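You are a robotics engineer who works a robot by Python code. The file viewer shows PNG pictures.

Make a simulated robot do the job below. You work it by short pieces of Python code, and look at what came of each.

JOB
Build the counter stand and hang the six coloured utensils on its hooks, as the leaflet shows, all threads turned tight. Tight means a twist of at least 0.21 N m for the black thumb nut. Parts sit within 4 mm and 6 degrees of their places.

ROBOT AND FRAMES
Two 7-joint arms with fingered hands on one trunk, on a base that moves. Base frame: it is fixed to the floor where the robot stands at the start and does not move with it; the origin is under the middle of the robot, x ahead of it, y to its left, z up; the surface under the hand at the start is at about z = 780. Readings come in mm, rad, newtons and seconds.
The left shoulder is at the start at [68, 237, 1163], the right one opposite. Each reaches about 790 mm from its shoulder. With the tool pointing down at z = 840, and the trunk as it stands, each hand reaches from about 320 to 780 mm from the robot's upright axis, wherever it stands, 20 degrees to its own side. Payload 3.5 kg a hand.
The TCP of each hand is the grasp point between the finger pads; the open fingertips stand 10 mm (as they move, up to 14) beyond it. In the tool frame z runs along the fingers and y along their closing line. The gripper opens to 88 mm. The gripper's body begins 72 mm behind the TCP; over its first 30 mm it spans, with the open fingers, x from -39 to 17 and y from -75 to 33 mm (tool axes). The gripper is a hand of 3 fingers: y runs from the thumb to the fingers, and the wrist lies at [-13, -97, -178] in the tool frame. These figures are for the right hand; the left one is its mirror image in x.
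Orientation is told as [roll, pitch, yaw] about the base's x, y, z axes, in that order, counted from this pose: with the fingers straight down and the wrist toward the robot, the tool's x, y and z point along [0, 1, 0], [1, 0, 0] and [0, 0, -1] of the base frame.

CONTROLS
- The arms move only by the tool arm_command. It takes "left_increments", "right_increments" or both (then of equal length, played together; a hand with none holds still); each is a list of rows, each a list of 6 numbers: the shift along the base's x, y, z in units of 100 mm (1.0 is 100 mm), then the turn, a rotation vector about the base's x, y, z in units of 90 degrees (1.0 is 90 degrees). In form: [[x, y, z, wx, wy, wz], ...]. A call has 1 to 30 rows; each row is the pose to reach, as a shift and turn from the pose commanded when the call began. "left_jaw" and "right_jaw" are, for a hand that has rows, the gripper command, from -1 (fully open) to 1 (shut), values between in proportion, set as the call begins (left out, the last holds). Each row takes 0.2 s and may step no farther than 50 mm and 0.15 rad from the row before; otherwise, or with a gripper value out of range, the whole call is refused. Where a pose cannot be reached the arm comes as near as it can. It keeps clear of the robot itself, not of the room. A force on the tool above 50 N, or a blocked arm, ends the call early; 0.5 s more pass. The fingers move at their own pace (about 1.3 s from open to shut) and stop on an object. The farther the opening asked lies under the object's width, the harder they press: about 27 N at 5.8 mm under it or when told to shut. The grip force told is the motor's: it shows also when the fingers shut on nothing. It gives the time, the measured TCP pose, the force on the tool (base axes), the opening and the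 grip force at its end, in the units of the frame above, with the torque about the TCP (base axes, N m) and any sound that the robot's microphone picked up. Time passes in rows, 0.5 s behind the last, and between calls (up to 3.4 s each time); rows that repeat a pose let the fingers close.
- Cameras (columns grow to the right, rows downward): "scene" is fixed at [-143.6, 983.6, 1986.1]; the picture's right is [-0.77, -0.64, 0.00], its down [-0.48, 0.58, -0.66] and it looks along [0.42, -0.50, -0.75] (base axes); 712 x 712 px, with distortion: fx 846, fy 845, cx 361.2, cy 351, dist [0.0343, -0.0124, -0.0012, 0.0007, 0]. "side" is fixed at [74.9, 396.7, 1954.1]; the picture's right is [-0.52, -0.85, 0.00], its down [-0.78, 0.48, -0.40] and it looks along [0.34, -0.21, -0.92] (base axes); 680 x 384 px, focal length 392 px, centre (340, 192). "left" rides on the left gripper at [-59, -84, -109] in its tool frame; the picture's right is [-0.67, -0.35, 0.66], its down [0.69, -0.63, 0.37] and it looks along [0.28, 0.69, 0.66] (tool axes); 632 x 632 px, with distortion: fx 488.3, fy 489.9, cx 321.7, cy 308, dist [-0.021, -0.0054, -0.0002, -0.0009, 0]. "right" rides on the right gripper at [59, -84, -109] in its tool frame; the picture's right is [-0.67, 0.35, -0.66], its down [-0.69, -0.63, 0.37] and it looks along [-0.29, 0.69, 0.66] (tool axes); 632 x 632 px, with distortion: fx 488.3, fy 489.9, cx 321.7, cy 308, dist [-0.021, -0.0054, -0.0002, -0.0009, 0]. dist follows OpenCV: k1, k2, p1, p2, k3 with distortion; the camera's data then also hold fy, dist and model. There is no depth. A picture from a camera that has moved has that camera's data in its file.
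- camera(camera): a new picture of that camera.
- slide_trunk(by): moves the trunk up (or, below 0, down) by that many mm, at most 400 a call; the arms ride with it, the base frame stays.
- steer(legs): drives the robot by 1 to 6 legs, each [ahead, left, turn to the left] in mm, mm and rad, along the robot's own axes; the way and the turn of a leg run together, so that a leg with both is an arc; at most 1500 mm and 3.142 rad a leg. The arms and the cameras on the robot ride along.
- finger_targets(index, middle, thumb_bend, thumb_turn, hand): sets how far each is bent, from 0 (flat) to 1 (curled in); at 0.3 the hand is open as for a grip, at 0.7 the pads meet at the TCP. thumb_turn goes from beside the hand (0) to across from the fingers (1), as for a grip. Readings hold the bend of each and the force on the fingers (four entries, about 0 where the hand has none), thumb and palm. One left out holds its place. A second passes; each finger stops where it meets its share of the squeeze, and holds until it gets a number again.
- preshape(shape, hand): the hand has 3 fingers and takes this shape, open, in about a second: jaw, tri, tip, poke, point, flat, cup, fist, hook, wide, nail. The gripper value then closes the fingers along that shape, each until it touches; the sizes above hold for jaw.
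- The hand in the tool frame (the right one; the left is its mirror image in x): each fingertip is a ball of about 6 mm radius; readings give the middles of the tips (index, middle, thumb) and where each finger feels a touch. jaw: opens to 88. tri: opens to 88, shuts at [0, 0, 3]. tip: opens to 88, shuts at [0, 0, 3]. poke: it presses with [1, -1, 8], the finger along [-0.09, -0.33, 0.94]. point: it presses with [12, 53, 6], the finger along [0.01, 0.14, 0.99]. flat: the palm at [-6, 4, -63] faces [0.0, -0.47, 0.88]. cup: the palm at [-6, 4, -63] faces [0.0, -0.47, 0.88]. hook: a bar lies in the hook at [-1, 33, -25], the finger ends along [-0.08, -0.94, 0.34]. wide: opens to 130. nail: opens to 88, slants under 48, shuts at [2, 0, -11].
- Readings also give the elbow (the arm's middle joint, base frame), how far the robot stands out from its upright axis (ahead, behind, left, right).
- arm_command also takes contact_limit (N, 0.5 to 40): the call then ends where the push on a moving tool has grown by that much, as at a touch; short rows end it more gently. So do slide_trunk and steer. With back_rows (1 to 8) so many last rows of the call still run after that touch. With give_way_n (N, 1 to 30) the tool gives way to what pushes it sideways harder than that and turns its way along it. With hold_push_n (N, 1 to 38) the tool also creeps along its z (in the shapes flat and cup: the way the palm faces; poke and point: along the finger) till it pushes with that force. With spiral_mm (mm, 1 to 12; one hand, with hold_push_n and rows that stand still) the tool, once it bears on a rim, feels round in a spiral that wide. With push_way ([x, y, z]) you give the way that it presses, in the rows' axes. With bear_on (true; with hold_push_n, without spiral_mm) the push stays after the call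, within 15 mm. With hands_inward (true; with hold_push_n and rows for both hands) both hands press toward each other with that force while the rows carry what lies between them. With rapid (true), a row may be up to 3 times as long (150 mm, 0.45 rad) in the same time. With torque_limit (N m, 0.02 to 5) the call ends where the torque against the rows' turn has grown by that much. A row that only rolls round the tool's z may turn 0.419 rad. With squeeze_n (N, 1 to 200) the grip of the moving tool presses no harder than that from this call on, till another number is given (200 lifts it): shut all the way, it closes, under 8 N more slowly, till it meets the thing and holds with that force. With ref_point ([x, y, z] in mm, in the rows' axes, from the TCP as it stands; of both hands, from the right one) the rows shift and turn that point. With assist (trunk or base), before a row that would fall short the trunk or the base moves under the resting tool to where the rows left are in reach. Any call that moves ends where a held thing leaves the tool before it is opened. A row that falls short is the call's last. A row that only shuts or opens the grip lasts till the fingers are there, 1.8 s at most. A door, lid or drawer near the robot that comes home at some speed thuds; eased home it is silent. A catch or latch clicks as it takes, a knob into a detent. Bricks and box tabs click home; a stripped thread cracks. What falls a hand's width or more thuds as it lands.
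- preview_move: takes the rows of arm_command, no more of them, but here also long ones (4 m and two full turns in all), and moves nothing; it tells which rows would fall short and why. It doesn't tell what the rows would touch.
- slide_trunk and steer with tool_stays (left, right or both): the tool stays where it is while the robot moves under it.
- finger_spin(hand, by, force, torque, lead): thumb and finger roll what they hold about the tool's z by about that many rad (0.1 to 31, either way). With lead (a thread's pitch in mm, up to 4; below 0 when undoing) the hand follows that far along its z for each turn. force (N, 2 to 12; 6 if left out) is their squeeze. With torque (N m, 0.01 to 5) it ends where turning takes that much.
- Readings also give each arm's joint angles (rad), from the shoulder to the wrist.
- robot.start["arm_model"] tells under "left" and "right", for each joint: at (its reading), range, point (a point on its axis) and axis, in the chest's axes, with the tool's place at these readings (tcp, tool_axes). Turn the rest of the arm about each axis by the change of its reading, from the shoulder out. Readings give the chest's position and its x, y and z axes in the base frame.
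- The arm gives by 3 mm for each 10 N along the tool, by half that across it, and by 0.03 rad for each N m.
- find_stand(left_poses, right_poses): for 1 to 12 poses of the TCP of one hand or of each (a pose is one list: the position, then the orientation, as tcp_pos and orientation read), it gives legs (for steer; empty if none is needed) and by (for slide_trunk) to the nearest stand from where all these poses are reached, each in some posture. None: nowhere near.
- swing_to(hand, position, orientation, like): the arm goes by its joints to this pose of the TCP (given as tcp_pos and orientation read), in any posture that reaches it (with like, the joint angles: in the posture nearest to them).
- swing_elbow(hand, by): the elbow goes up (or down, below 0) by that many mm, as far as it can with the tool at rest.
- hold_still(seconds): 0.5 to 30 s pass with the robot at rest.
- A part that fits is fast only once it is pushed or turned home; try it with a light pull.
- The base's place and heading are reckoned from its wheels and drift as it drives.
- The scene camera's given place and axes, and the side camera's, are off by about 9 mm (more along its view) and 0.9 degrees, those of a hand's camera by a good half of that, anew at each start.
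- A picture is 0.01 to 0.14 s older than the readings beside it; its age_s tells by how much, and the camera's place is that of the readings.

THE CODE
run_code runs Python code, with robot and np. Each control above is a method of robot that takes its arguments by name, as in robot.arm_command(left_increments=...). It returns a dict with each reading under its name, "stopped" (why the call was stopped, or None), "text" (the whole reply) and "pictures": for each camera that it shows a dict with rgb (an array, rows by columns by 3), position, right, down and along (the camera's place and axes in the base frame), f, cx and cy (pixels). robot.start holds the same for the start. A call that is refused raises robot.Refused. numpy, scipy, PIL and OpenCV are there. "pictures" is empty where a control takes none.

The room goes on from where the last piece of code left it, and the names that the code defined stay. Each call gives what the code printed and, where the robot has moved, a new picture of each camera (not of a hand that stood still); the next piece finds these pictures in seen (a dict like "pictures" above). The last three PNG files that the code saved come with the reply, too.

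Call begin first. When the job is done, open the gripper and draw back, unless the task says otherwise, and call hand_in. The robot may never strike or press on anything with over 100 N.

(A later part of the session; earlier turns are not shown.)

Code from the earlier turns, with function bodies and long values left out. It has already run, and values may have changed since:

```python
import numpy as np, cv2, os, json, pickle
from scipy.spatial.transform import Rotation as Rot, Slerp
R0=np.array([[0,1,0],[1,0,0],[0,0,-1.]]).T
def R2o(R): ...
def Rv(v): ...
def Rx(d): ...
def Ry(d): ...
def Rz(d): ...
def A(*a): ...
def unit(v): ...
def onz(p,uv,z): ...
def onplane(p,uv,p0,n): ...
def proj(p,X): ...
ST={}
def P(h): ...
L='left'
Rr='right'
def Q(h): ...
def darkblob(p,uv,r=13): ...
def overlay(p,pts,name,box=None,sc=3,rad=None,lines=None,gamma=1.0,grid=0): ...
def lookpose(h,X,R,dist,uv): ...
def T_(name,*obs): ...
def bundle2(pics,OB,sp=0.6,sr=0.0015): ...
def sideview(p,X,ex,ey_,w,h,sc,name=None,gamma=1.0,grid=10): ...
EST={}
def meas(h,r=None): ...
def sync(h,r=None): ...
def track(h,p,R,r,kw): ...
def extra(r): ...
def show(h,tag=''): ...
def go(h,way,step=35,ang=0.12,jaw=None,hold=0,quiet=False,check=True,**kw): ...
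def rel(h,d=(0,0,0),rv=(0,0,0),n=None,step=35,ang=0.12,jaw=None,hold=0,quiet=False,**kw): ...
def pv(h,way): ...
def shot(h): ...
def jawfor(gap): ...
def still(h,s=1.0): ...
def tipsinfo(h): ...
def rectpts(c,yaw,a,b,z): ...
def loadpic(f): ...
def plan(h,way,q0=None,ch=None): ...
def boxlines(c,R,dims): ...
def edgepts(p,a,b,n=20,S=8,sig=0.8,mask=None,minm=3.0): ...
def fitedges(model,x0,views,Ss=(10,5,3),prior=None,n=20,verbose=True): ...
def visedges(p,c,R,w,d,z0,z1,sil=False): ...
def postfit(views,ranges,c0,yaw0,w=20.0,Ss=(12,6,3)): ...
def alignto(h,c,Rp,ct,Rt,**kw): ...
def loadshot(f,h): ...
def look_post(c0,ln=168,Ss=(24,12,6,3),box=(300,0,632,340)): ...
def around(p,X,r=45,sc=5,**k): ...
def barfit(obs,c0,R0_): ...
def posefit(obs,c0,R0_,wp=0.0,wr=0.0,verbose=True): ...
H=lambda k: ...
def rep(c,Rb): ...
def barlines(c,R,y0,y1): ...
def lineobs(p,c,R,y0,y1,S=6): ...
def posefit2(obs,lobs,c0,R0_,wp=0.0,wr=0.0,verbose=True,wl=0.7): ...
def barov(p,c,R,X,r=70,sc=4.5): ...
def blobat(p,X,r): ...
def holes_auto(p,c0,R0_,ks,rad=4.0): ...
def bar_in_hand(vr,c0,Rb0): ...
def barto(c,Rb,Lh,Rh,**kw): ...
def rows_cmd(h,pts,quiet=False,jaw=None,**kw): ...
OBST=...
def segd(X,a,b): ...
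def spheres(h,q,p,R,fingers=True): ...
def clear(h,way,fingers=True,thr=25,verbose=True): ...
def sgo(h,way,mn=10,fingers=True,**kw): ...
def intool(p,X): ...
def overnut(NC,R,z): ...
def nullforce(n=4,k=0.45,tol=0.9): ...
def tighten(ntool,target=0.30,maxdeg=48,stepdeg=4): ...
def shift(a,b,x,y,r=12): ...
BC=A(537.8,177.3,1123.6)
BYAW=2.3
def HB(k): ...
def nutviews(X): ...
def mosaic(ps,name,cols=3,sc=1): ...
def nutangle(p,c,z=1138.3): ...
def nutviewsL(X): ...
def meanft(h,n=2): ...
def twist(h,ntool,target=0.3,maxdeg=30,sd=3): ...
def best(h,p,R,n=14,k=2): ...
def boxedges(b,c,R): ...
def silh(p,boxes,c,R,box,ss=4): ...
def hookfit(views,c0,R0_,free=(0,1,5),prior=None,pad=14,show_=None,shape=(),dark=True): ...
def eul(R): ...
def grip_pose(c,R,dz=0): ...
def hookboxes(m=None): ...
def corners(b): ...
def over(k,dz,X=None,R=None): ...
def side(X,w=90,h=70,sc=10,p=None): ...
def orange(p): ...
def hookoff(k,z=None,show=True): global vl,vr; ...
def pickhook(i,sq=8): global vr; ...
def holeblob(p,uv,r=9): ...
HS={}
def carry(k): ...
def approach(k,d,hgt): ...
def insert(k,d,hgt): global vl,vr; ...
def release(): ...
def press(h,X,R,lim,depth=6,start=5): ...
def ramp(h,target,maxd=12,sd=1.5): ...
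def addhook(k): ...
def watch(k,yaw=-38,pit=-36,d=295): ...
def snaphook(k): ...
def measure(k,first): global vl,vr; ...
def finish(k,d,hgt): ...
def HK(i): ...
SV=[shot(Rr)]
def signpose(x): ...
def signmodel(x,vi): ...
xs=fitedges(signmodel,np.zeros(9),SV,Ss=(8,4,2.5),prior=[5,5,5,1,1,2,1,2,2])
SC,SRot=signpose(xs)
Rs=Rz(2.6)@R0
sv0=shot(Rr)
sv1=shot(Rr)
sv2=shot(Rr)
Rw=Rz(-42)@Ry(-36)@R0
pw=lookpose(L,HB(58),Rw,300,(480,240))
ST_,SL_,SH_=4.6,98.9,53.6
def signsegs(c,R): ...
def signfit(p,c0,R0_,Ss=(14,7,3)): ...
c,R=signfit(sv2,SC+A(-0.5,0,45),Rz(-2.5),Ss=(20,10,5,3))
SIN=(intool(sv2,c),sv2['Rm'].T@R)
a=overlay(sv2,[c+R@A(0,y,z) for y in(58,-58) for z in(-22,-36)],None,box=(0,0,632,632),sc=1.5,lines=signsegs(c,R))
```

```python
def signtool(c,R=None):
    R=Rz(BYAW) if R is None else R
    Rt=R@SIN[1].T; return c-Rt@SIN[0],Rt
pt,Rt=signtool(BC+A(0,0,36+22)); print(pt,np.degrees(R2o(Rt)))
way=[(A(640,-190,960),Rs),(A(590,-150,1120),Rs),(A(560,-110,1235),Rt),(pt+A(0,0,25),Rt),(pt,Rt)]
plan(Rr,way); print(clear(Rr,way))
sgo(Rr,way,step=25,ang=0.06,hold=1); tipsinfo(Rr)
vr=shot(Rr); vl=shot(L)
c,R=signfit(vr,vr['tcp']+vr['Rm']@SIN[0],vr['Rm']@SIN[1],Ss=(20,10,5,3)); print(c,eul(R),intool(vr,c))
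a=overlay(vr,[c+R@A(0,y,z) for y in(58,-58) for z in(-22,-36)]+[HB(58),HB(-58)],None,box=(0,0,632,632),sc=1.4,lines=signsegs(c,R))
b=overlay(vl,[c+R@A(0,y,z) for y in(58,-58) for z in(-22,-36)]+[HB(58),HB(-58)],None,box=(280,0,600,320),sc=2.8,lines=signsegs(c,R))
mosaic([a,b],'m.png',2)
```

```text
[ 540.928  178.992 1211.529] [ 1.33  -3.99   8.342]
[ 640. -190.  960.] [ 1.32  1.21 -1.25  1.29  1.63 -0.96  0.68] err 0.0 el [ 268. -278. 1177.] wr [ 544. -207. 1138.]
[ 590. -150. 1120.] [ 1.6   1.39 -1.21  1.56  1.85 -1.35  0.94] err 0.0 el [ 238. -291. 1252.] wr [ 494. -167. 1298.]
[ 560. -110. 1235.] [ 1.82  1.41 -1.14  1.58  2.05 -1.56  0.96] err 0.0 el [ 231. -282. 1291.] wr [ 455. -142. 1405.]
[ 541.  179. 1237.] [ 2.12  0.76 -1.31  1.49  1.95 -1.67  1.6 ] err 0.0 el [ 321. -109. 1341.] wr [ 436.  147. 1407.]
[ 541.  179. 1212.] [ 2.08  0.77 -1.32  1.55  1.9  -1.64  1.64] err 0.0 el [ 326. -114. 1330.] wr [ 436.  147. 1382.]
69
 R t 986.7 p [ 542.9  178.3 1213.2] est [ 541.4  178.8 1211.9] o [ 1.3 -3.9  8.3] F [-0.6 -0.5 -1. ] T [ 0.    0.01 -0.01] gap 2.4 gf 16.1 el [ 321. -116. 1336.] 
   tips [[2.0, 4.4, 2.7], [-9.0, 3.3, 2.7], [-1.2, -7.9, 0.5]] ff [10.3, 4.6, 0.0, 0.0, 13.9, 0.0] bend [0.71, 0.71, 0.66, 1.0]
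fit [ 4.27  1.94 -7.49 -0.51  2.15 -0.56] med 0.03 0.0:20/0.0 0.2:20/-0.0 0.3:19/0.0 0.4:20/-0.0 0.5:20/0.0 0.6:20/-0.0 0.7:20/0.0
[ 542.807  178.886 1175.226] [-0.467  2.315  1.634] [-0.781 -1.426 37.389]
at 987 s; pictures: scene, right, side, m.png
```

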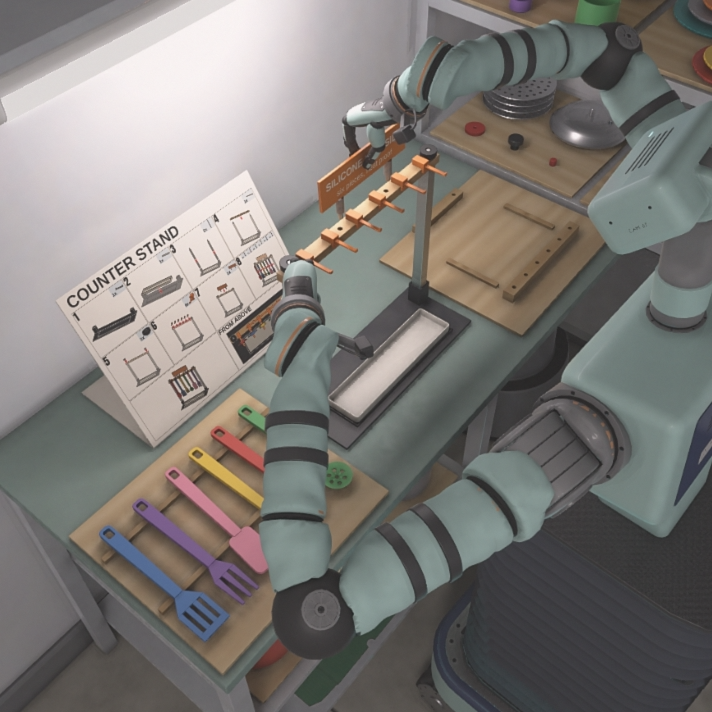

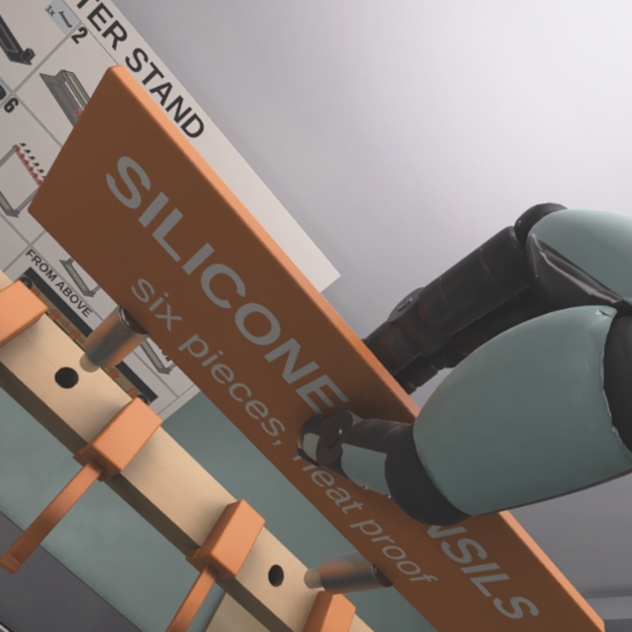

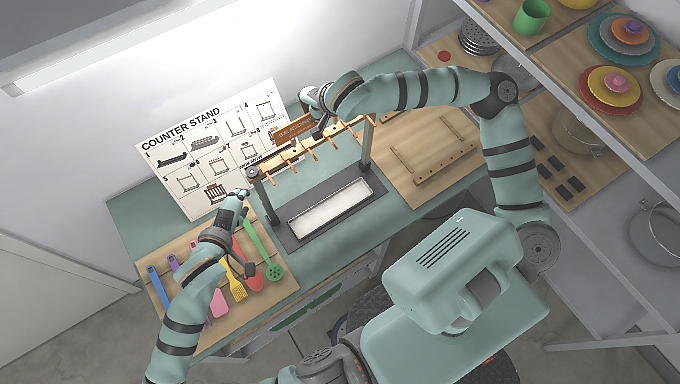

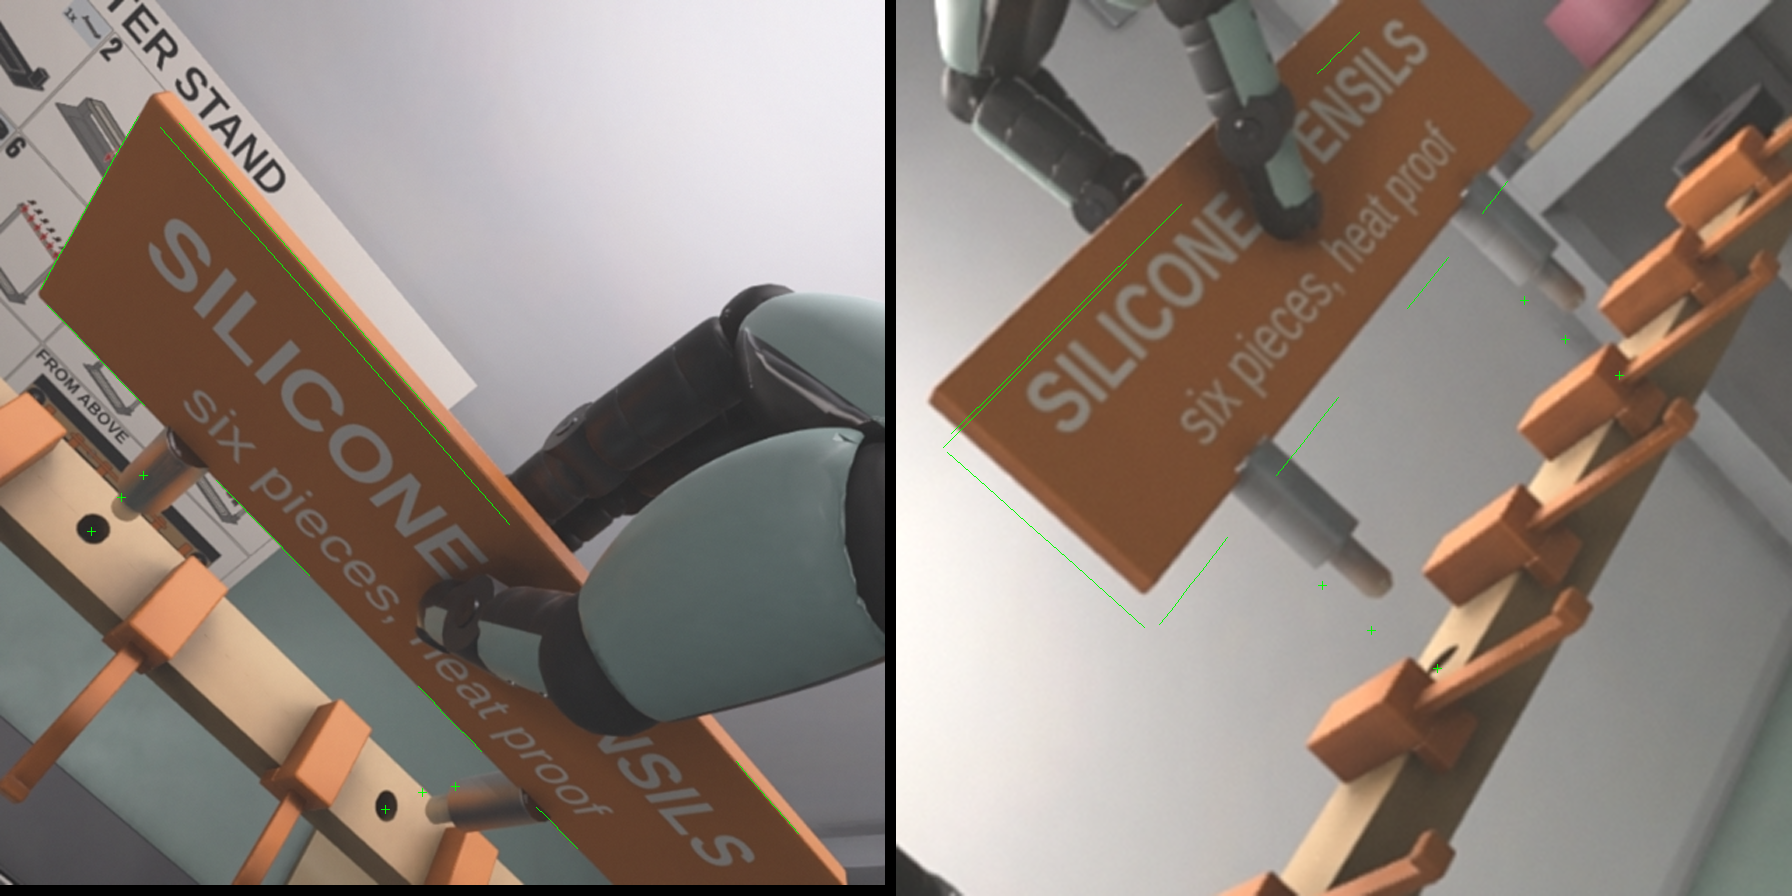

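```python
def cylsegs(p,a,b,r):
    ax=unit(b-a); n=unit(np.cross(ax,(a+b)/2-p['position'])); return [(a+n*r,b+n*r),(a-n*r,b-n*r)]
def signsegs2(c,R,p):
    P_=lambda a,b,z:c+R@A(a*ST_/2,b,z); S=[]
    if p['hand']==Rr: S=[(P_(1,95,SH_),P_(1,25,SH_)),(P_(-1,96,0),P_(-1,68,0)),(P_(-1,46,0),P_(-1,16,0)),(P_(-1,SL_,2),P_(-1,SL_,SH_-2)),(P_(-1,-22,0),P_(-1,-46,0)),(P_(1,-70,SH_),P_(1,-95,SH_)),(P_(-1,-68,0),P_(-1,-85,0))]
    else: S=[(P_(1,95,SH_),P_(1,20,SH_)),(P_(-1,96,0),P_(-1,68,0)),(P_(-1,46,0),P_(-1,-46,0)),(P_(1,SL_,2),P_(1,SL_,SH_-2)),(P_(-1,-SL_,2),P_(-1,-SL_,SH_-12)),(P_(-1,-68,0),P_(-1,-96,0))]
    for y in(58,-58): S+=cylsegs(p,P_(0,y,-5),P_(0,y,-19),6.2)
    return S
def signfit2(c0,R0_,Ss=(6,4,2.5)):
    V=[vr,vl]; pose=lambda x,vi:(c0+x[:3]+(x[6:9] if vi==1 else 0),Rv(np.radians(x[3:6]))@R0_)
    x=fitedges(lambda x,vi:signsegs2(*pose(x,vi),V[vi]),np.zeros(9),V,Ss=Ss,prior=[3,3,3,4,4,4,.15,.15,.15],n=14)
    return pose(x,0),pose(x,1)
def signshow(pr,pl):
    pts=lambda c,R:[c+R@A(0,y,z) for y in(58,-58) for z in(-22,-36)]
    a=overlay(vr,pts(*pr),None,box=(0,40,632,632),sc=1.4,lines=signsegs2(*pr,vr))
    b=overlay(vl,pts(*pl),None,box=(280,0,600,320),sc=2.8,lines=signsegs2(*pl,vl)); mosaic([a,b],'m.png',2)
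T_('TL',(vr,(109,68)),(vl,(293.6,144.3))); T_('BL',(vr,(28,210)),(vl,(369.6,212))); T_('pinL',(vr,(87,367)),(vl,(455,211))); T_('pinR',(vr,(309,579)),(vl,(523.6,108.6)))
pr,pl=signfit2(BC+A(0,0,59),Rz(BYAW),Ss=(10,6,3,2.5)); print(pr[0],eul(pr[1]),pl[0]); signshow(pr,pl)
```

```text
TL [ 536.1  275.4 1233.7] [2.9, 1.1]
BL [ 533.8  274.9 1180.5] [1.0, 0.5]
pinL [ 534.1  232.4 1142.7] [2.6, 1.6]
pinR [ 538.5  116.4 1143.3] [3.7, 2.1]
fit [ 0.44 -1.34 -0.43 -0.37  2.09 -0.44 -2.95  0.   -0.76] med 0.27 0.0:14/-0.1 0.1:14/-0.3 0.2:14/0.0 0.3:14/-0.3 0.4:14/0.3 0.5:14/-0.1 0.6:14/0.4 0.7:14/-1.1 0.8:14/-0.3 0.9:14/0.7 0.10:10/0.0 1.0:9/-1.8 1.1:14/0.2 1.2:14/0.1 1.3:14/-0.3 1.4:12/0.1 1.5:14/-0.1 1.6:14/-0.5 1.7:14/-0.2 1.8:14/0.0 1.9:14/0.8
[ 538.238  175.957 1182.17 ] [-0.297  2.103  1.857] [ 535.292  175.961 1181.41 ]
at 987 s; pictures: m.png
```

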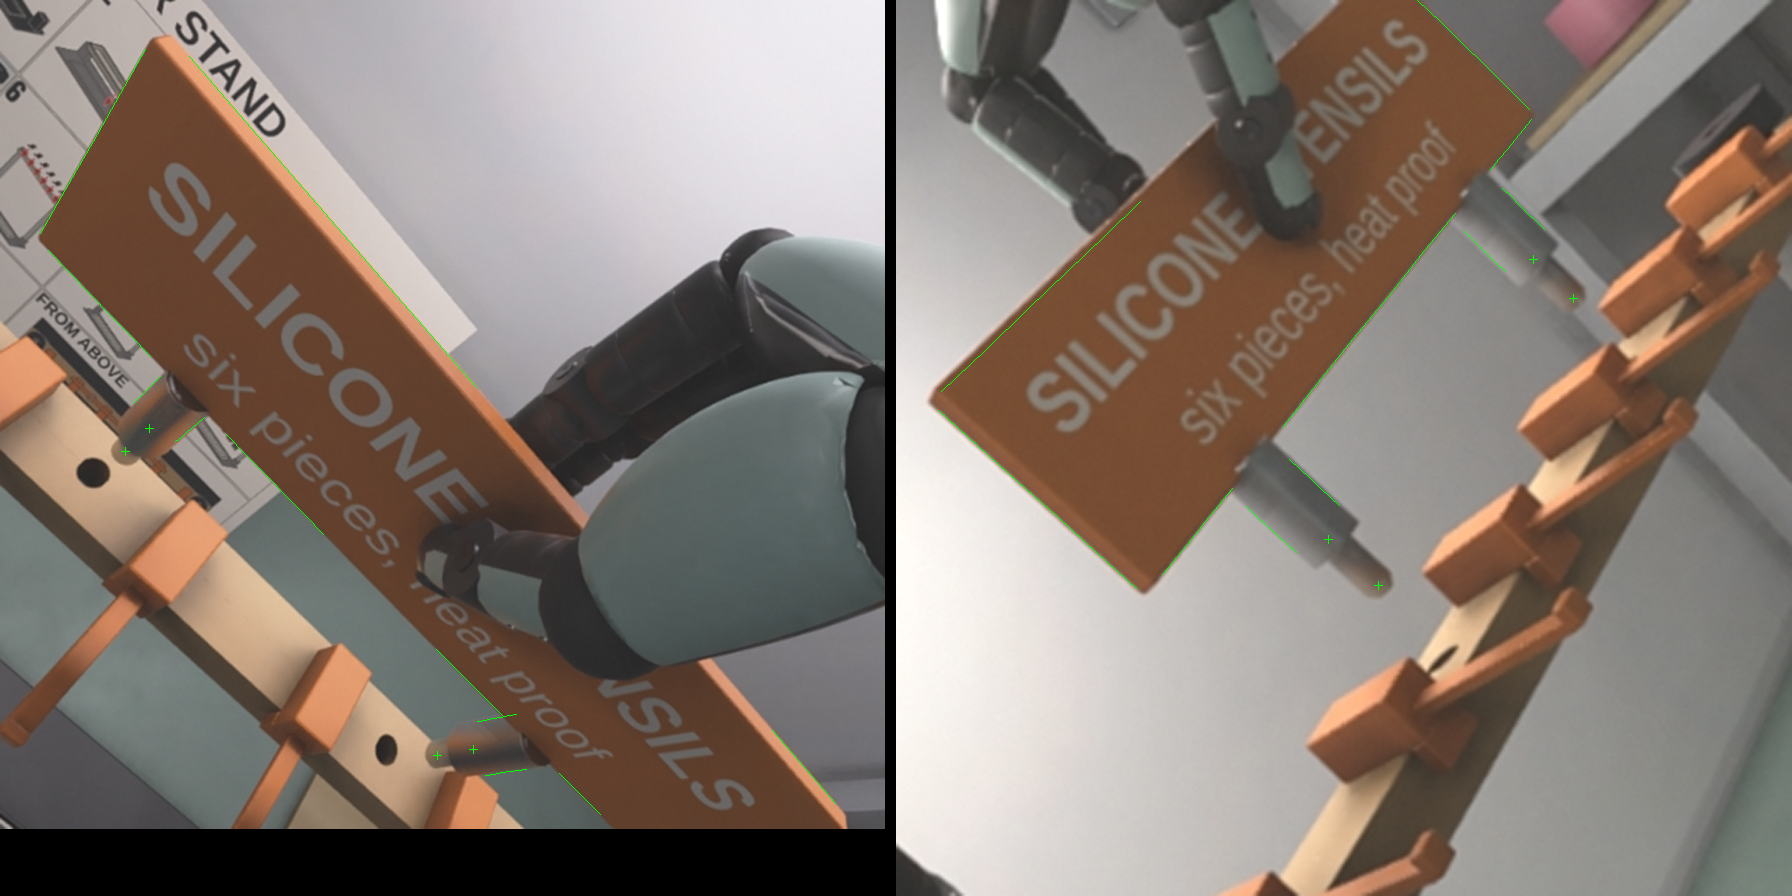

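```python
def signoff(pr,pl):
    Hs=[onz(vr,darkblob(vr,proj(vr,HB(k)),13)[0],1123.6) for k in(58,-58)]
    T=[pr[0]+pr[1]@A(0,y,-38) for y in(58,-58)]
    print('holes',np.round(Hs,1).tolist(),'dist',np.linalg.norm(Hs[0]-Hs[1]).round(1),'offs',[(h-t).round(1).tolist() for h,t in zip(Hs,T)])
    n=unit(np.r_[(vl['position']-HB(58))[:2],0]); ex=np.cross(A(0,0,1),n)
    Xl=onplane(vl,HS['ul'],HB(58),n); tl=onplane(vl,proj(vl,pl[0]+pl[1]@A(0,58,-38)),HB(58),n)
    print('left: off',((Xl-tl)@ex).round(1),'right says',((Hs[0]-T[0])@ex).round(1),'height',(tl-Xl)[2].round(1),'ex',ex.round(2))
    return Hs,T
HS['ul']=A(280+(1443-896)/2.8,659/2.8)-0.3
Hs,T=signoff(pr,pl)
hy=np.degrees(np.arctan2(-(Hs[0]-Hs[1])[0],(Hs[0]-Hs[1])[1])); print('hole yaw',hy)
def signmove(pr,Hs,h,hy,**kw):
    c,R=pr; Rt=Rz(hy); ct=(Hs[0]+Hs[1])/2+A(0,0,38+h)
    dR=Rt@R.T; p=vr['tcp']; pn=ct+dR@(p-c)
    return rel(Rr,pn-p,np.degrees(Rot.from_matrix(dR).as_rotvec()),n=4,hold=1,**kw)
signmove(pr,Hs,7,hy)
vr=shot(Rr); vl=shot(L)
pr,pl=signfit2((Hs[0]+Hs[1])/2+A(0,0,45),Rz(hy),Ss=(8,5,3,2.5)); print(pr[0],eul(pr[1]),pl[0]); signshow(pr,pl); Hs,T=signoff(pr,pl)
```

```text
holes [[536.4, 235.4, 1123.6], [541.0, 119.6, 1123.6]] dist 115.9 offs [[1.4, 1.7, -20.3], [2.2, 1.8, -20.9]]
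left: off -1.4 right says -2.2 height 18.9 ex [-0.69 -0.72  0.  ]
hole yaw 2.284364307812724
 R t 987.9 p [ 540.6  180.8 1200.2] est [ 540.7  180.3 1198.9] o [ 1.  -6.1  8.7] F [ 0.2 -0.1 -0.8] T [ 0.01 -0.02 -0.05] gap 2.4 gf 15.8 el [ 324. -120. 1332.] 
fit [-0.19  0.13  0.25 -0.35 -0.09 -0.15 -2.14  0.03 -0.28] med 0.28 0.0:14/-0.0 0.1:14/-0.2 0.2:14/0.0 0.3:14/-0.4 0.4:14/0.3 0.5:14/-0.1 0.6:14/0.4 0.7:12/-1.2 0.8:14/-0.3 0.9:14/0.6 0.10:10/-0.1 1.0:14/-1.2 1.1:14/0.3 1.2:14/0.1 1.3:14/-0.3 1.4:14/-0.0 1.5:14/-0.1 1.6:14/-0.4 1.7:14/-0.1 1.8:14/0.2 1.9:14/0.9
[ 538.484  177.628 1168.85 ] [-0.348 -0.074  2.13 ] [ 536.34   177.662 1168.572]
holes [[535.1, 235.5, 1123.6], [539.9, 119.9, 1123.6]] dist 115.7 offs [[-1.3, 0.1, -6.9], [-0.8, 0.4, -7.6]]
left: off 1.2 right says 0.8 height 6.0 ex [-0.69 -0.72  0.  ]
at 988 s; pictures: scene, right, side, m.png
```

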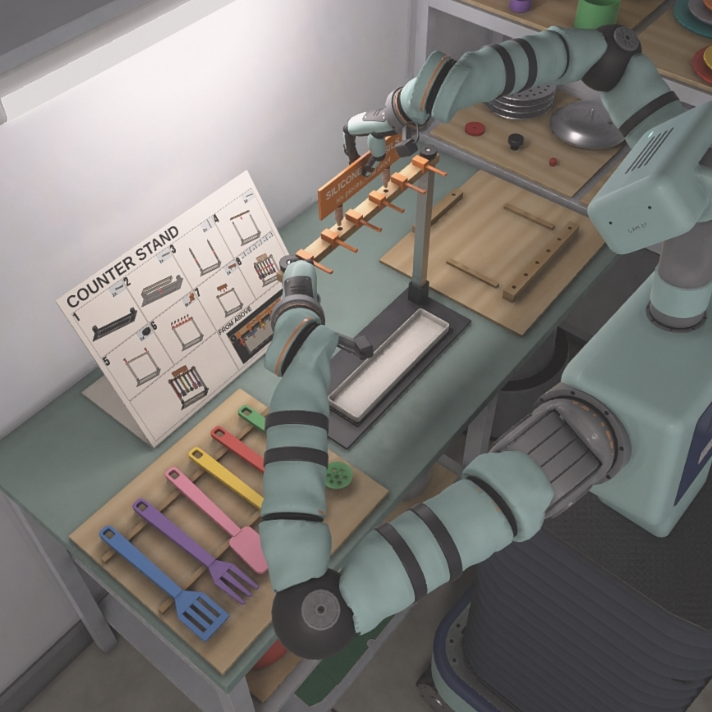

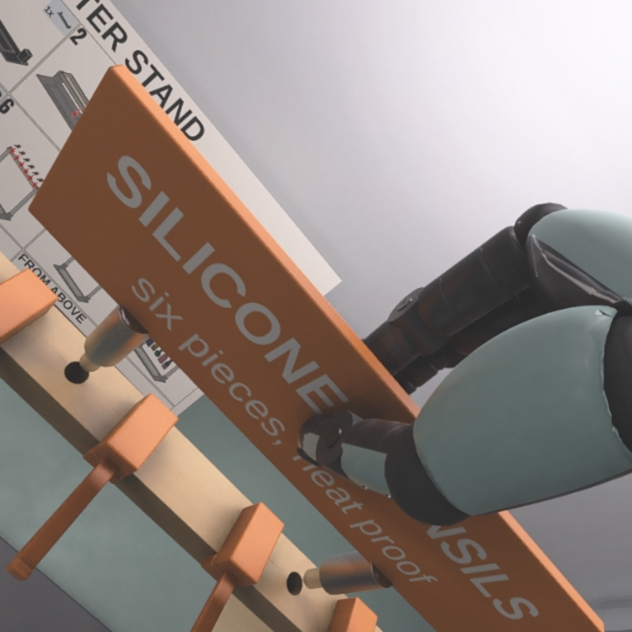

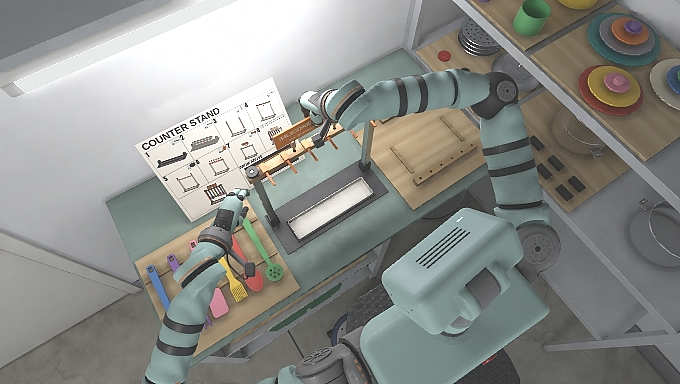

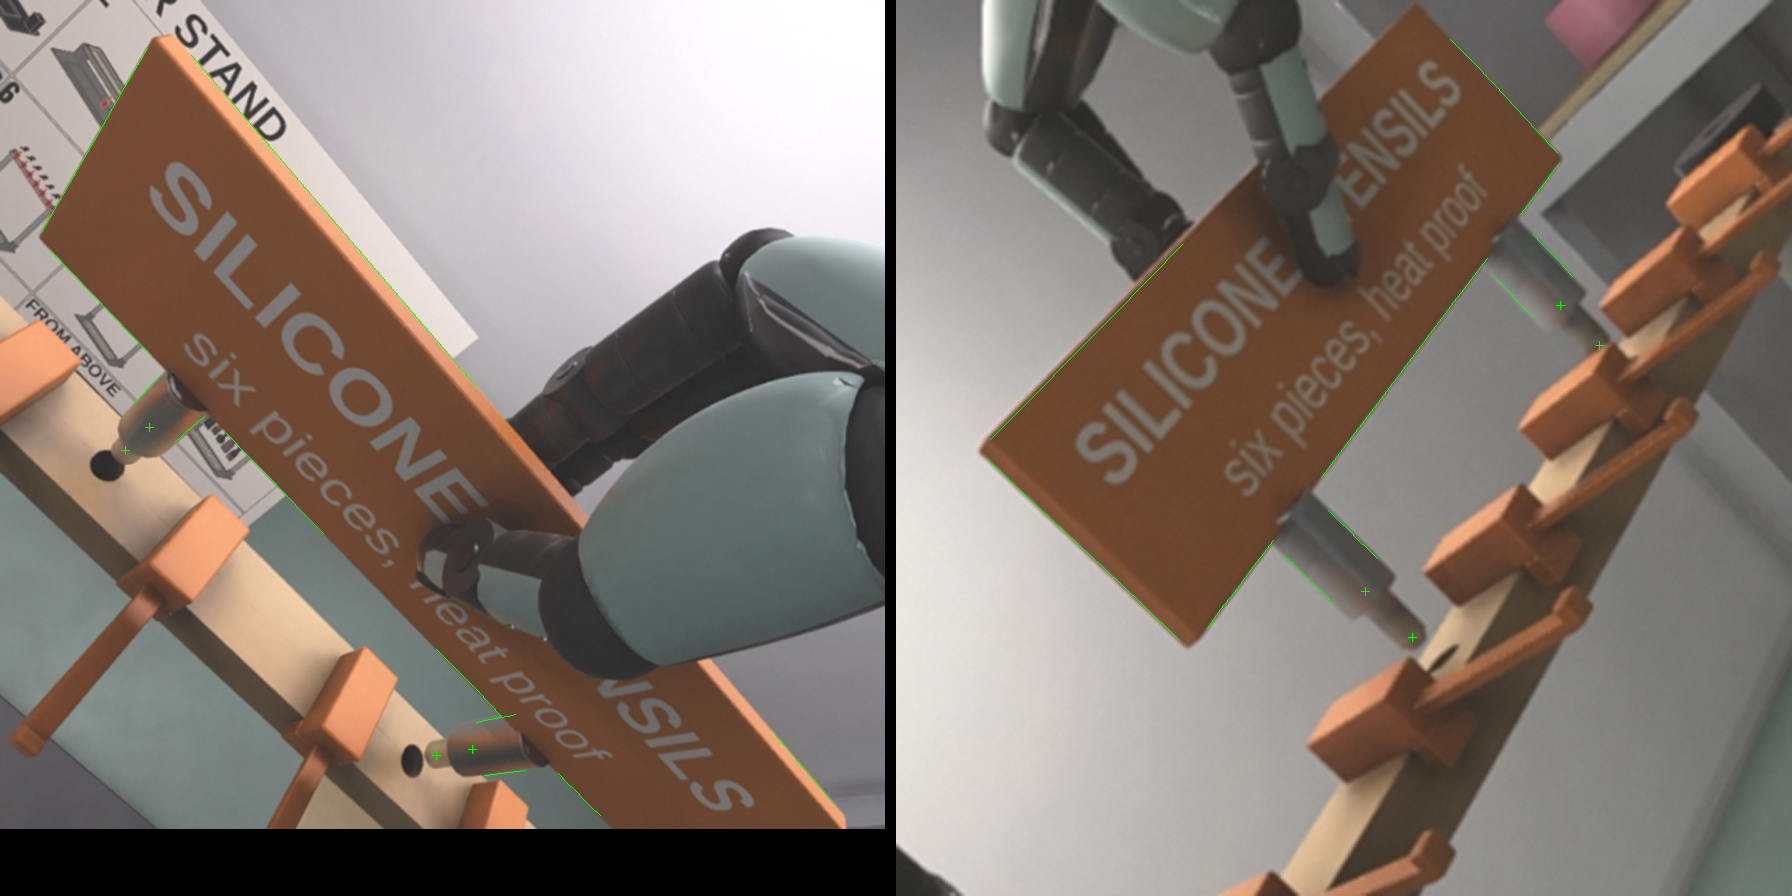

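```python
rel(Rr,(-1.5,0.2,-4),(0.3,0,0.15),n=3,hold=1,contact_limit=3,ref_point=[0,0,-66])
vr=shot(Rr); vl=shot(L)
a=[around(vr,HB(58),30,10),around(vr,HB(-58),30,10),side(HB(58)+A(0,0,10),50,50,12)]
z0=EST[Rr][0][2]
rel(Rr,(0,0,-18),n=18,contact_limit=3); print('went',z0-P(Rr)[2]); tipsinfo(Rr)
vr=shot(Rr); vl=shot(L)
mosaic(a+[around(vr,HB(58),30,10),around(vr,HB(-58),30,10),side(HB(58)+A(0,0,10),50,50,12)],'m.png',3)
```

```text
R t 989.3 p [ 539.4  179.1 1194.9] est [ 539.2  179.9 1194.9] o [ 1.5 -6.2  8.7] F [-0.4  0.5 -0.7] T [ 0.01  0.04 -0.03] gap 1.9 gf 15.9 el [ 324. -122. 1328.] 
ex [-0.69 -0.72  0.  ]
 R t 993.4 p [ 539.7  178.9 1181.2] est [ 539.7  178.9 1181.2] o [ 1.5 -6.2  8.6] F [-0.4  1.5  1. ] T [-0.03 -0.02 -0.03] gap 2.2 gf 16.0 el [ 326. -129. 1320.] STOP: stopped in row 18 (right hand): the force on the tool changed by as much as was asked; the commanded pose now lies on the row's line, as far along as 
went 13.718815792644591
   tips [[1.6, 4.6, 1.5], [-9.3, 4.0, 1.8], [-2.0, -7.2, 0.5]] ff [10.5, 4.5, 0.0, 0.0, 14.6, 0.0] bend [0.71, 0.71, 0.66, 1.0]
ex [-0.69 -0.72  0.  ]
at 993 s; pictures: scene, right, side, m.png
```

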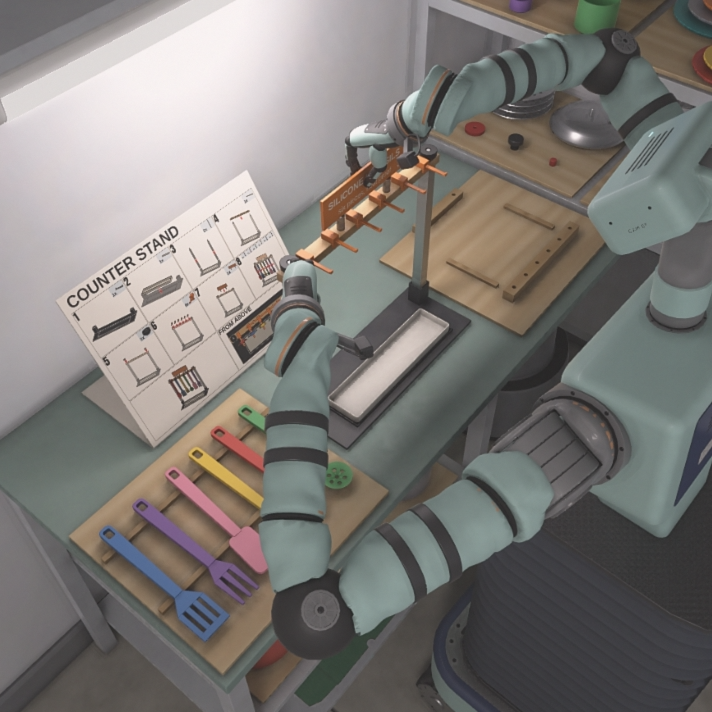

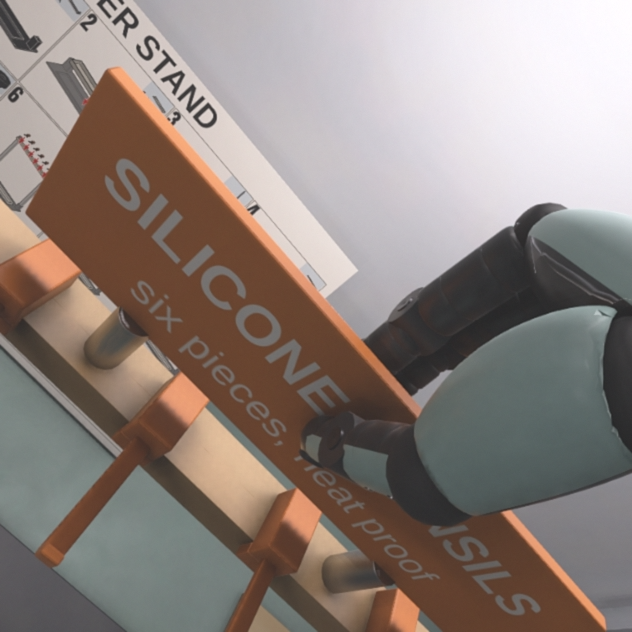

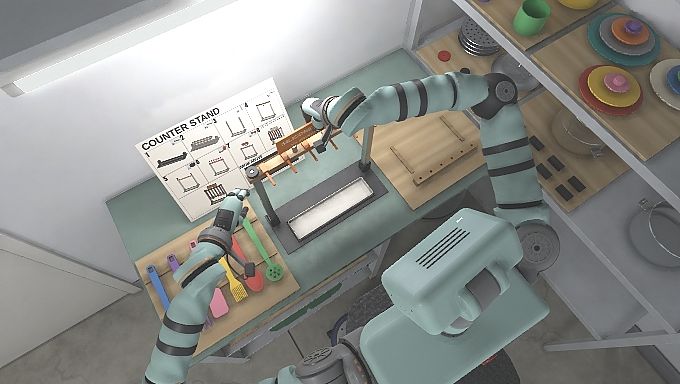

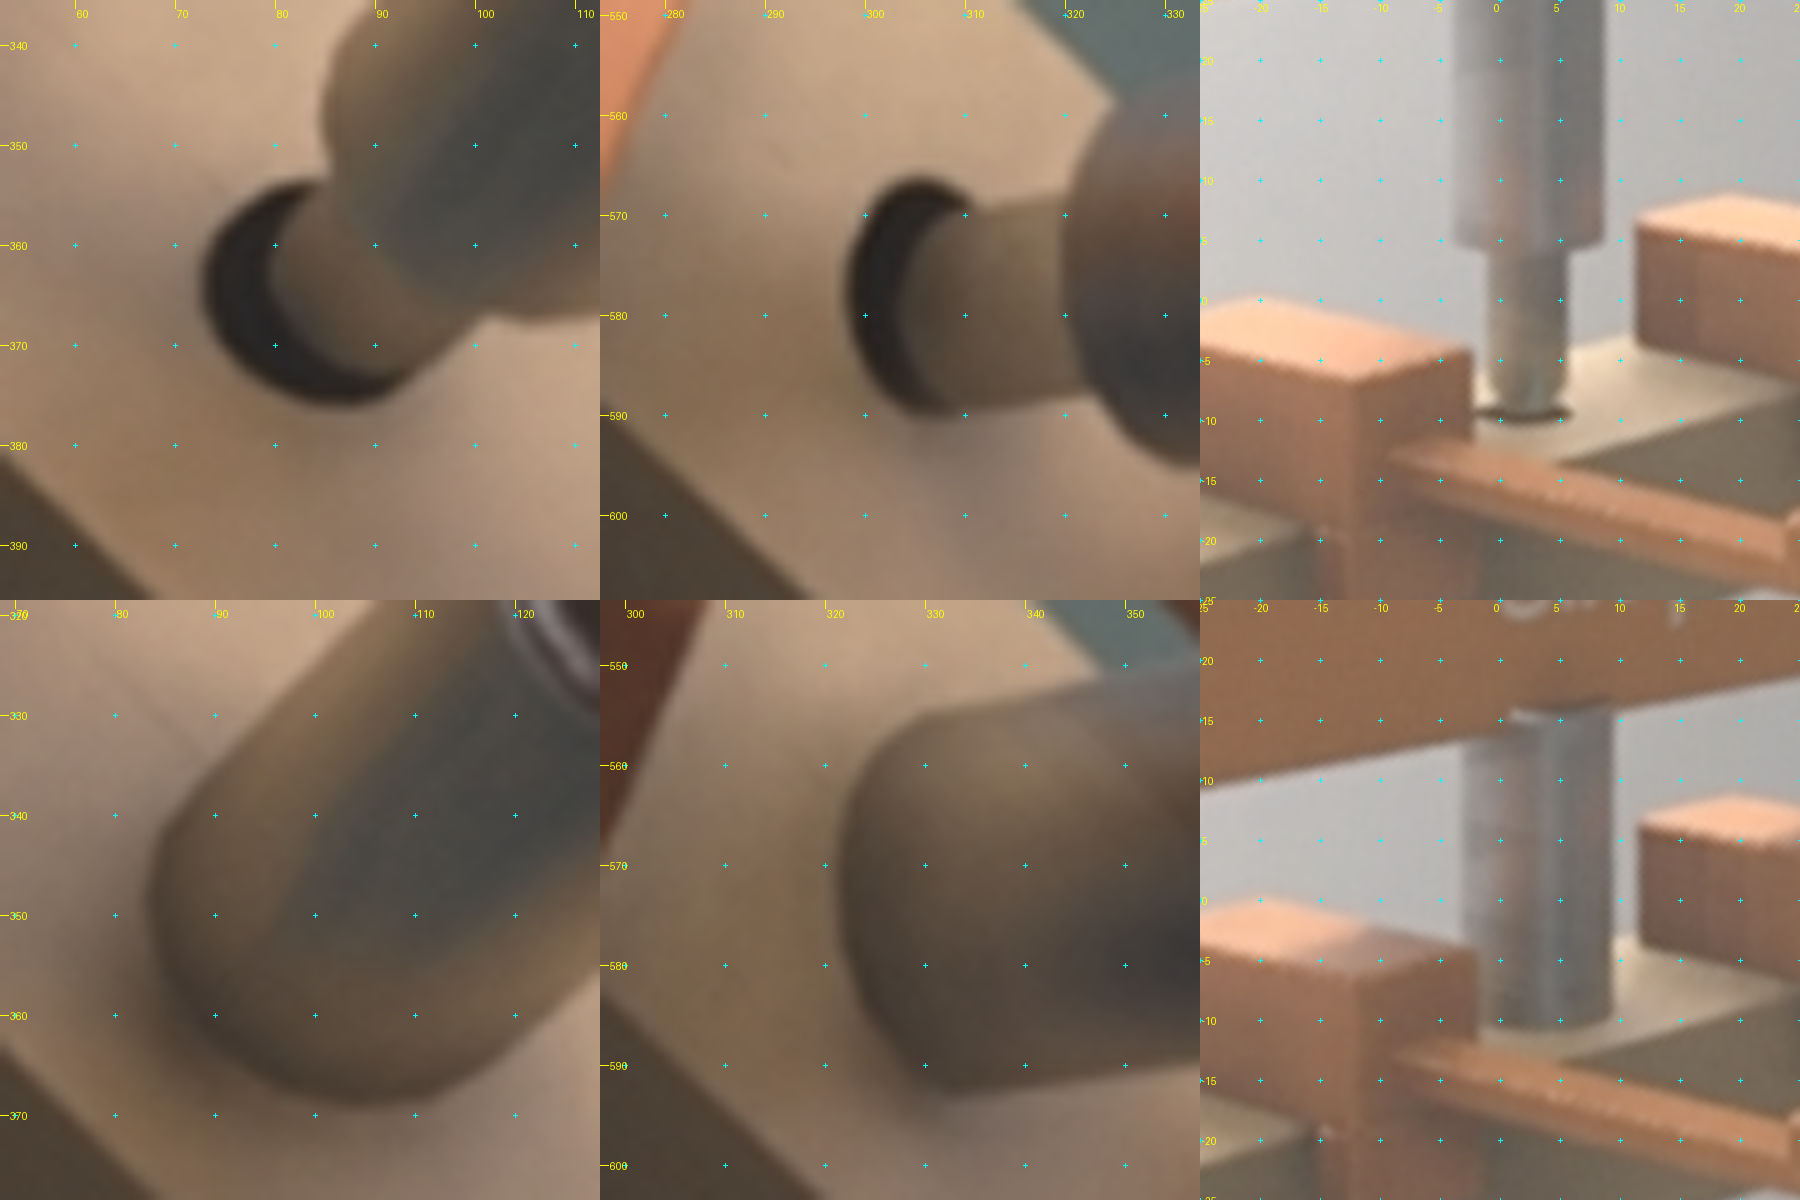

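```python
d=ramp(Rr,9.5,maxd=6,sd=1.2); tipsinfo(Rr)
rel(Rr,(0,0,max(0,d-1.5)),n=1); 
rel(Rr,(0,0,0),n=1,hold=4,jaw=jawfor(34))
rel(Rr,(0,0,50),n=5)
vr=shot(Rr); vl=shot(L)
mosaic([side(HB(58)+A(0,0,20),120,120,7)],'m.png',1)
```

```text
1.2 [ 539.7  178.8 1180.9] [-0.2  2.2  3.7] 
2.4 [ 540.2  179.1 1180.7] [-0.2  2.4  5.7] 
3.5999999999999996 [ 537.7  179.8 1179. ] [-1.1  2.7  8.8] 
4.8 [ 539.5  179.2 1179.1] [-0.2  2.5  8.9] 
6.0 [ 539.9  179.3 1178.8] [ 0.2  2.  12.2] 
   tips [[1.6, 4.6, 1.5], [-9.3, 4.0, 1.8], [-2.0, -7.2, 0.5]] ff [11.9, 5.4, 0.1, 0.1, 16.4, 0.1] bend [0.71, 0.71, 0.66, 1.0]
 R t 996.1 p [ 539.5  179.6 1179.3] est [ 539.9  179.3 1183.3] o [ 1.7 -6.2  8.7] F [-0.4  2.   5. ] T [-0.01  0.   -0.02] gap 2.3 gf 15.7 el [ 329. -126. 1318.] 
 R t 999.2 p [ 538.2  179.8 1180.1] est [ 539.5  179.4 1182.5] o [ 1.7 -6.2  8.8] F [-1.   0.  -0.5] T [-0.03 -0.03  0.01] gap 33.3 gf 0.1 el [ 329. -125. 1319.] 
 R t 1000.6 p [ 538.5  178.9 1226.4] est [ 538.5  178.9 1226.4] o [ 1.7 -6.   8.7] F [-0.3 -0.2  0.3] T [0.01 0.   0.02] gap 33.3 gf 0.2 el [ 321. -116. 1341.] 
ex [-0.69 -0.72  0.  ]
at 1001 s; pictures: scene, right, side, m.png
```

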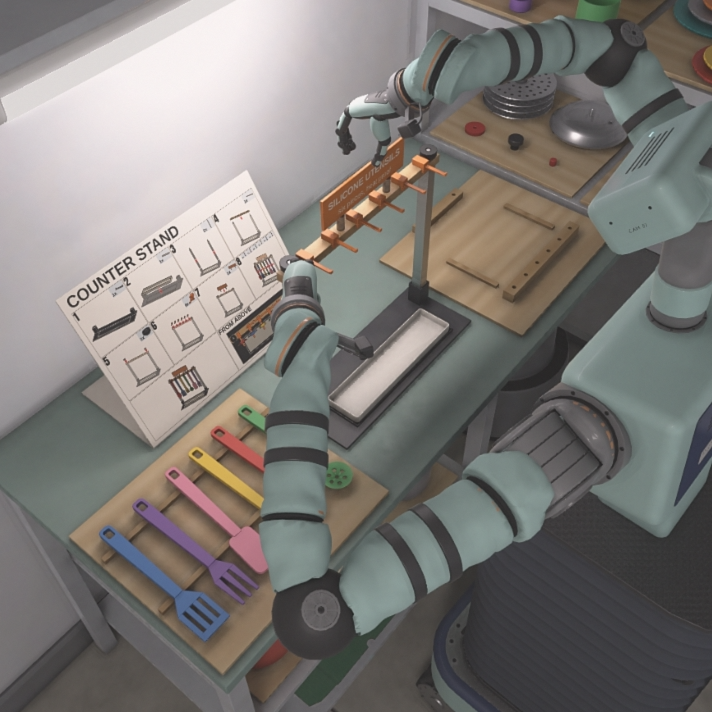

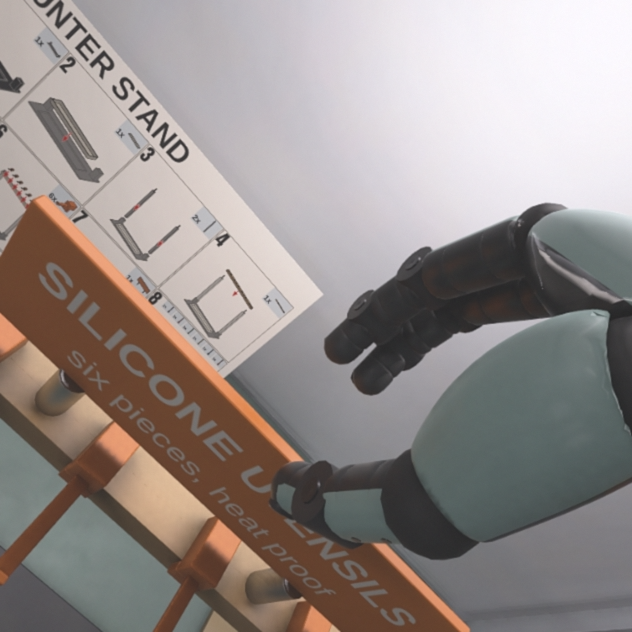

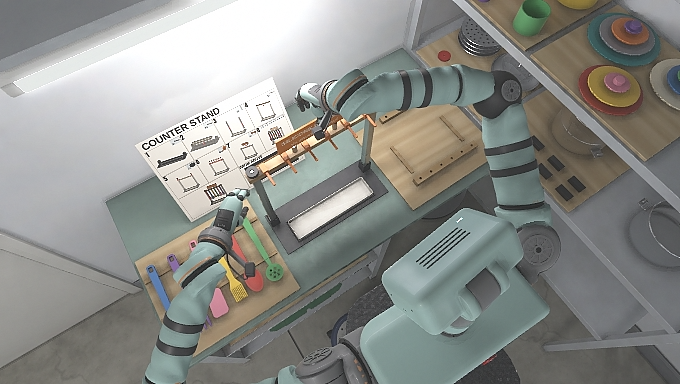

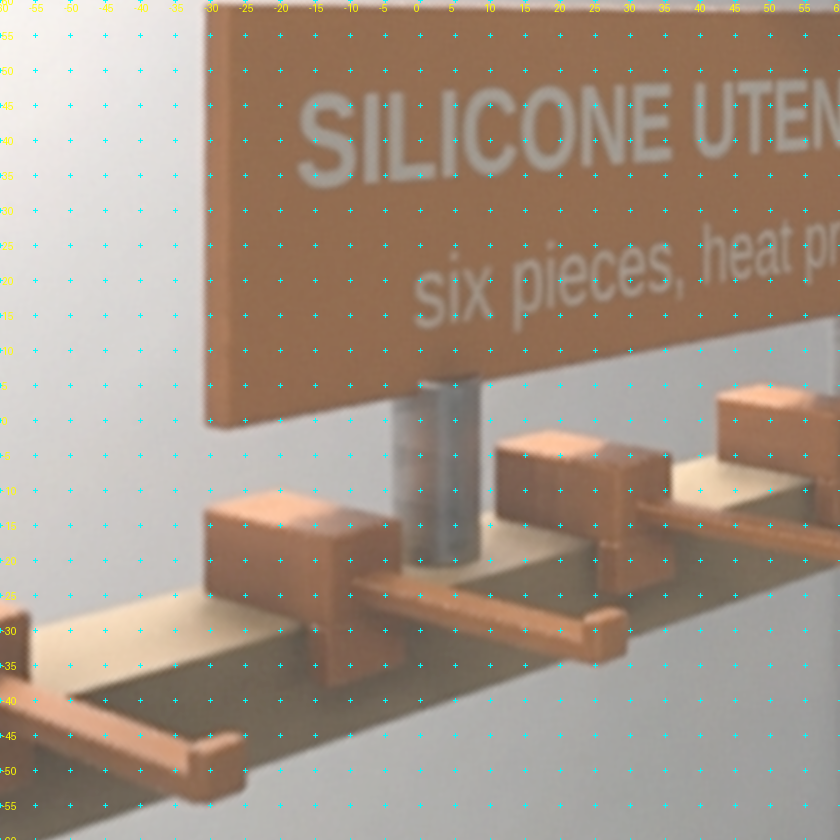

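```python
for i,z in enumerate((1155,1175,1195)): OBST['sign%d'%i]=(HB(95)+A(0,0,z-1123.6),HB(-95)+A(0,0,z-1123.6),10)
sgo(Rr,[(A(530,170,1250),None),(A(470,-20,1230),Rz(10)@R0),(A(450,-120,1130),Rz(20)@R0)],mn=5)
UV=[]
Ru=Rz(-90)@R0
way=[(A(440,470,1120),Rz(-55)@Ry(-15)@R0),(A(480,470,980),Ru)]
plan(L,way); print(pv(L,way))
```

```text
R t 1004.2 p [ 449.3 -116.7 1130.4] est [ 449.8 -119.2 1130.1] o [-0.2 -0.1 19.9] F [ 0.1  0.9 -0.5] T [-0.01  0.02  0.01] gap 33.3 gf 0.1 el [ 128. -335. 1274.] 
[ 440.  470. 1120.] [ 0.52  1.49  0.01  1.97  2.36 -1.3  -0.02] err 0.0 el [ 135.  715. 1157.] wr [ 370.  592. 1267.]
[480. 470. 980.] [ 0.84  1.12 -0.43  1.57  2.44 -1.86 -0.47] err 0.0 el [ 229.  660. 1090.] wr [ 493.  567. 1158.]
every row is in reach
left fingertips at the last pose, as now bent (base frame): [[478.0, 453.0, 974.0], [486.0, 473.0, 1017.0], [478.0, 488.0, 975.0]]
at 1004 s; pictures: scene, right, side
```

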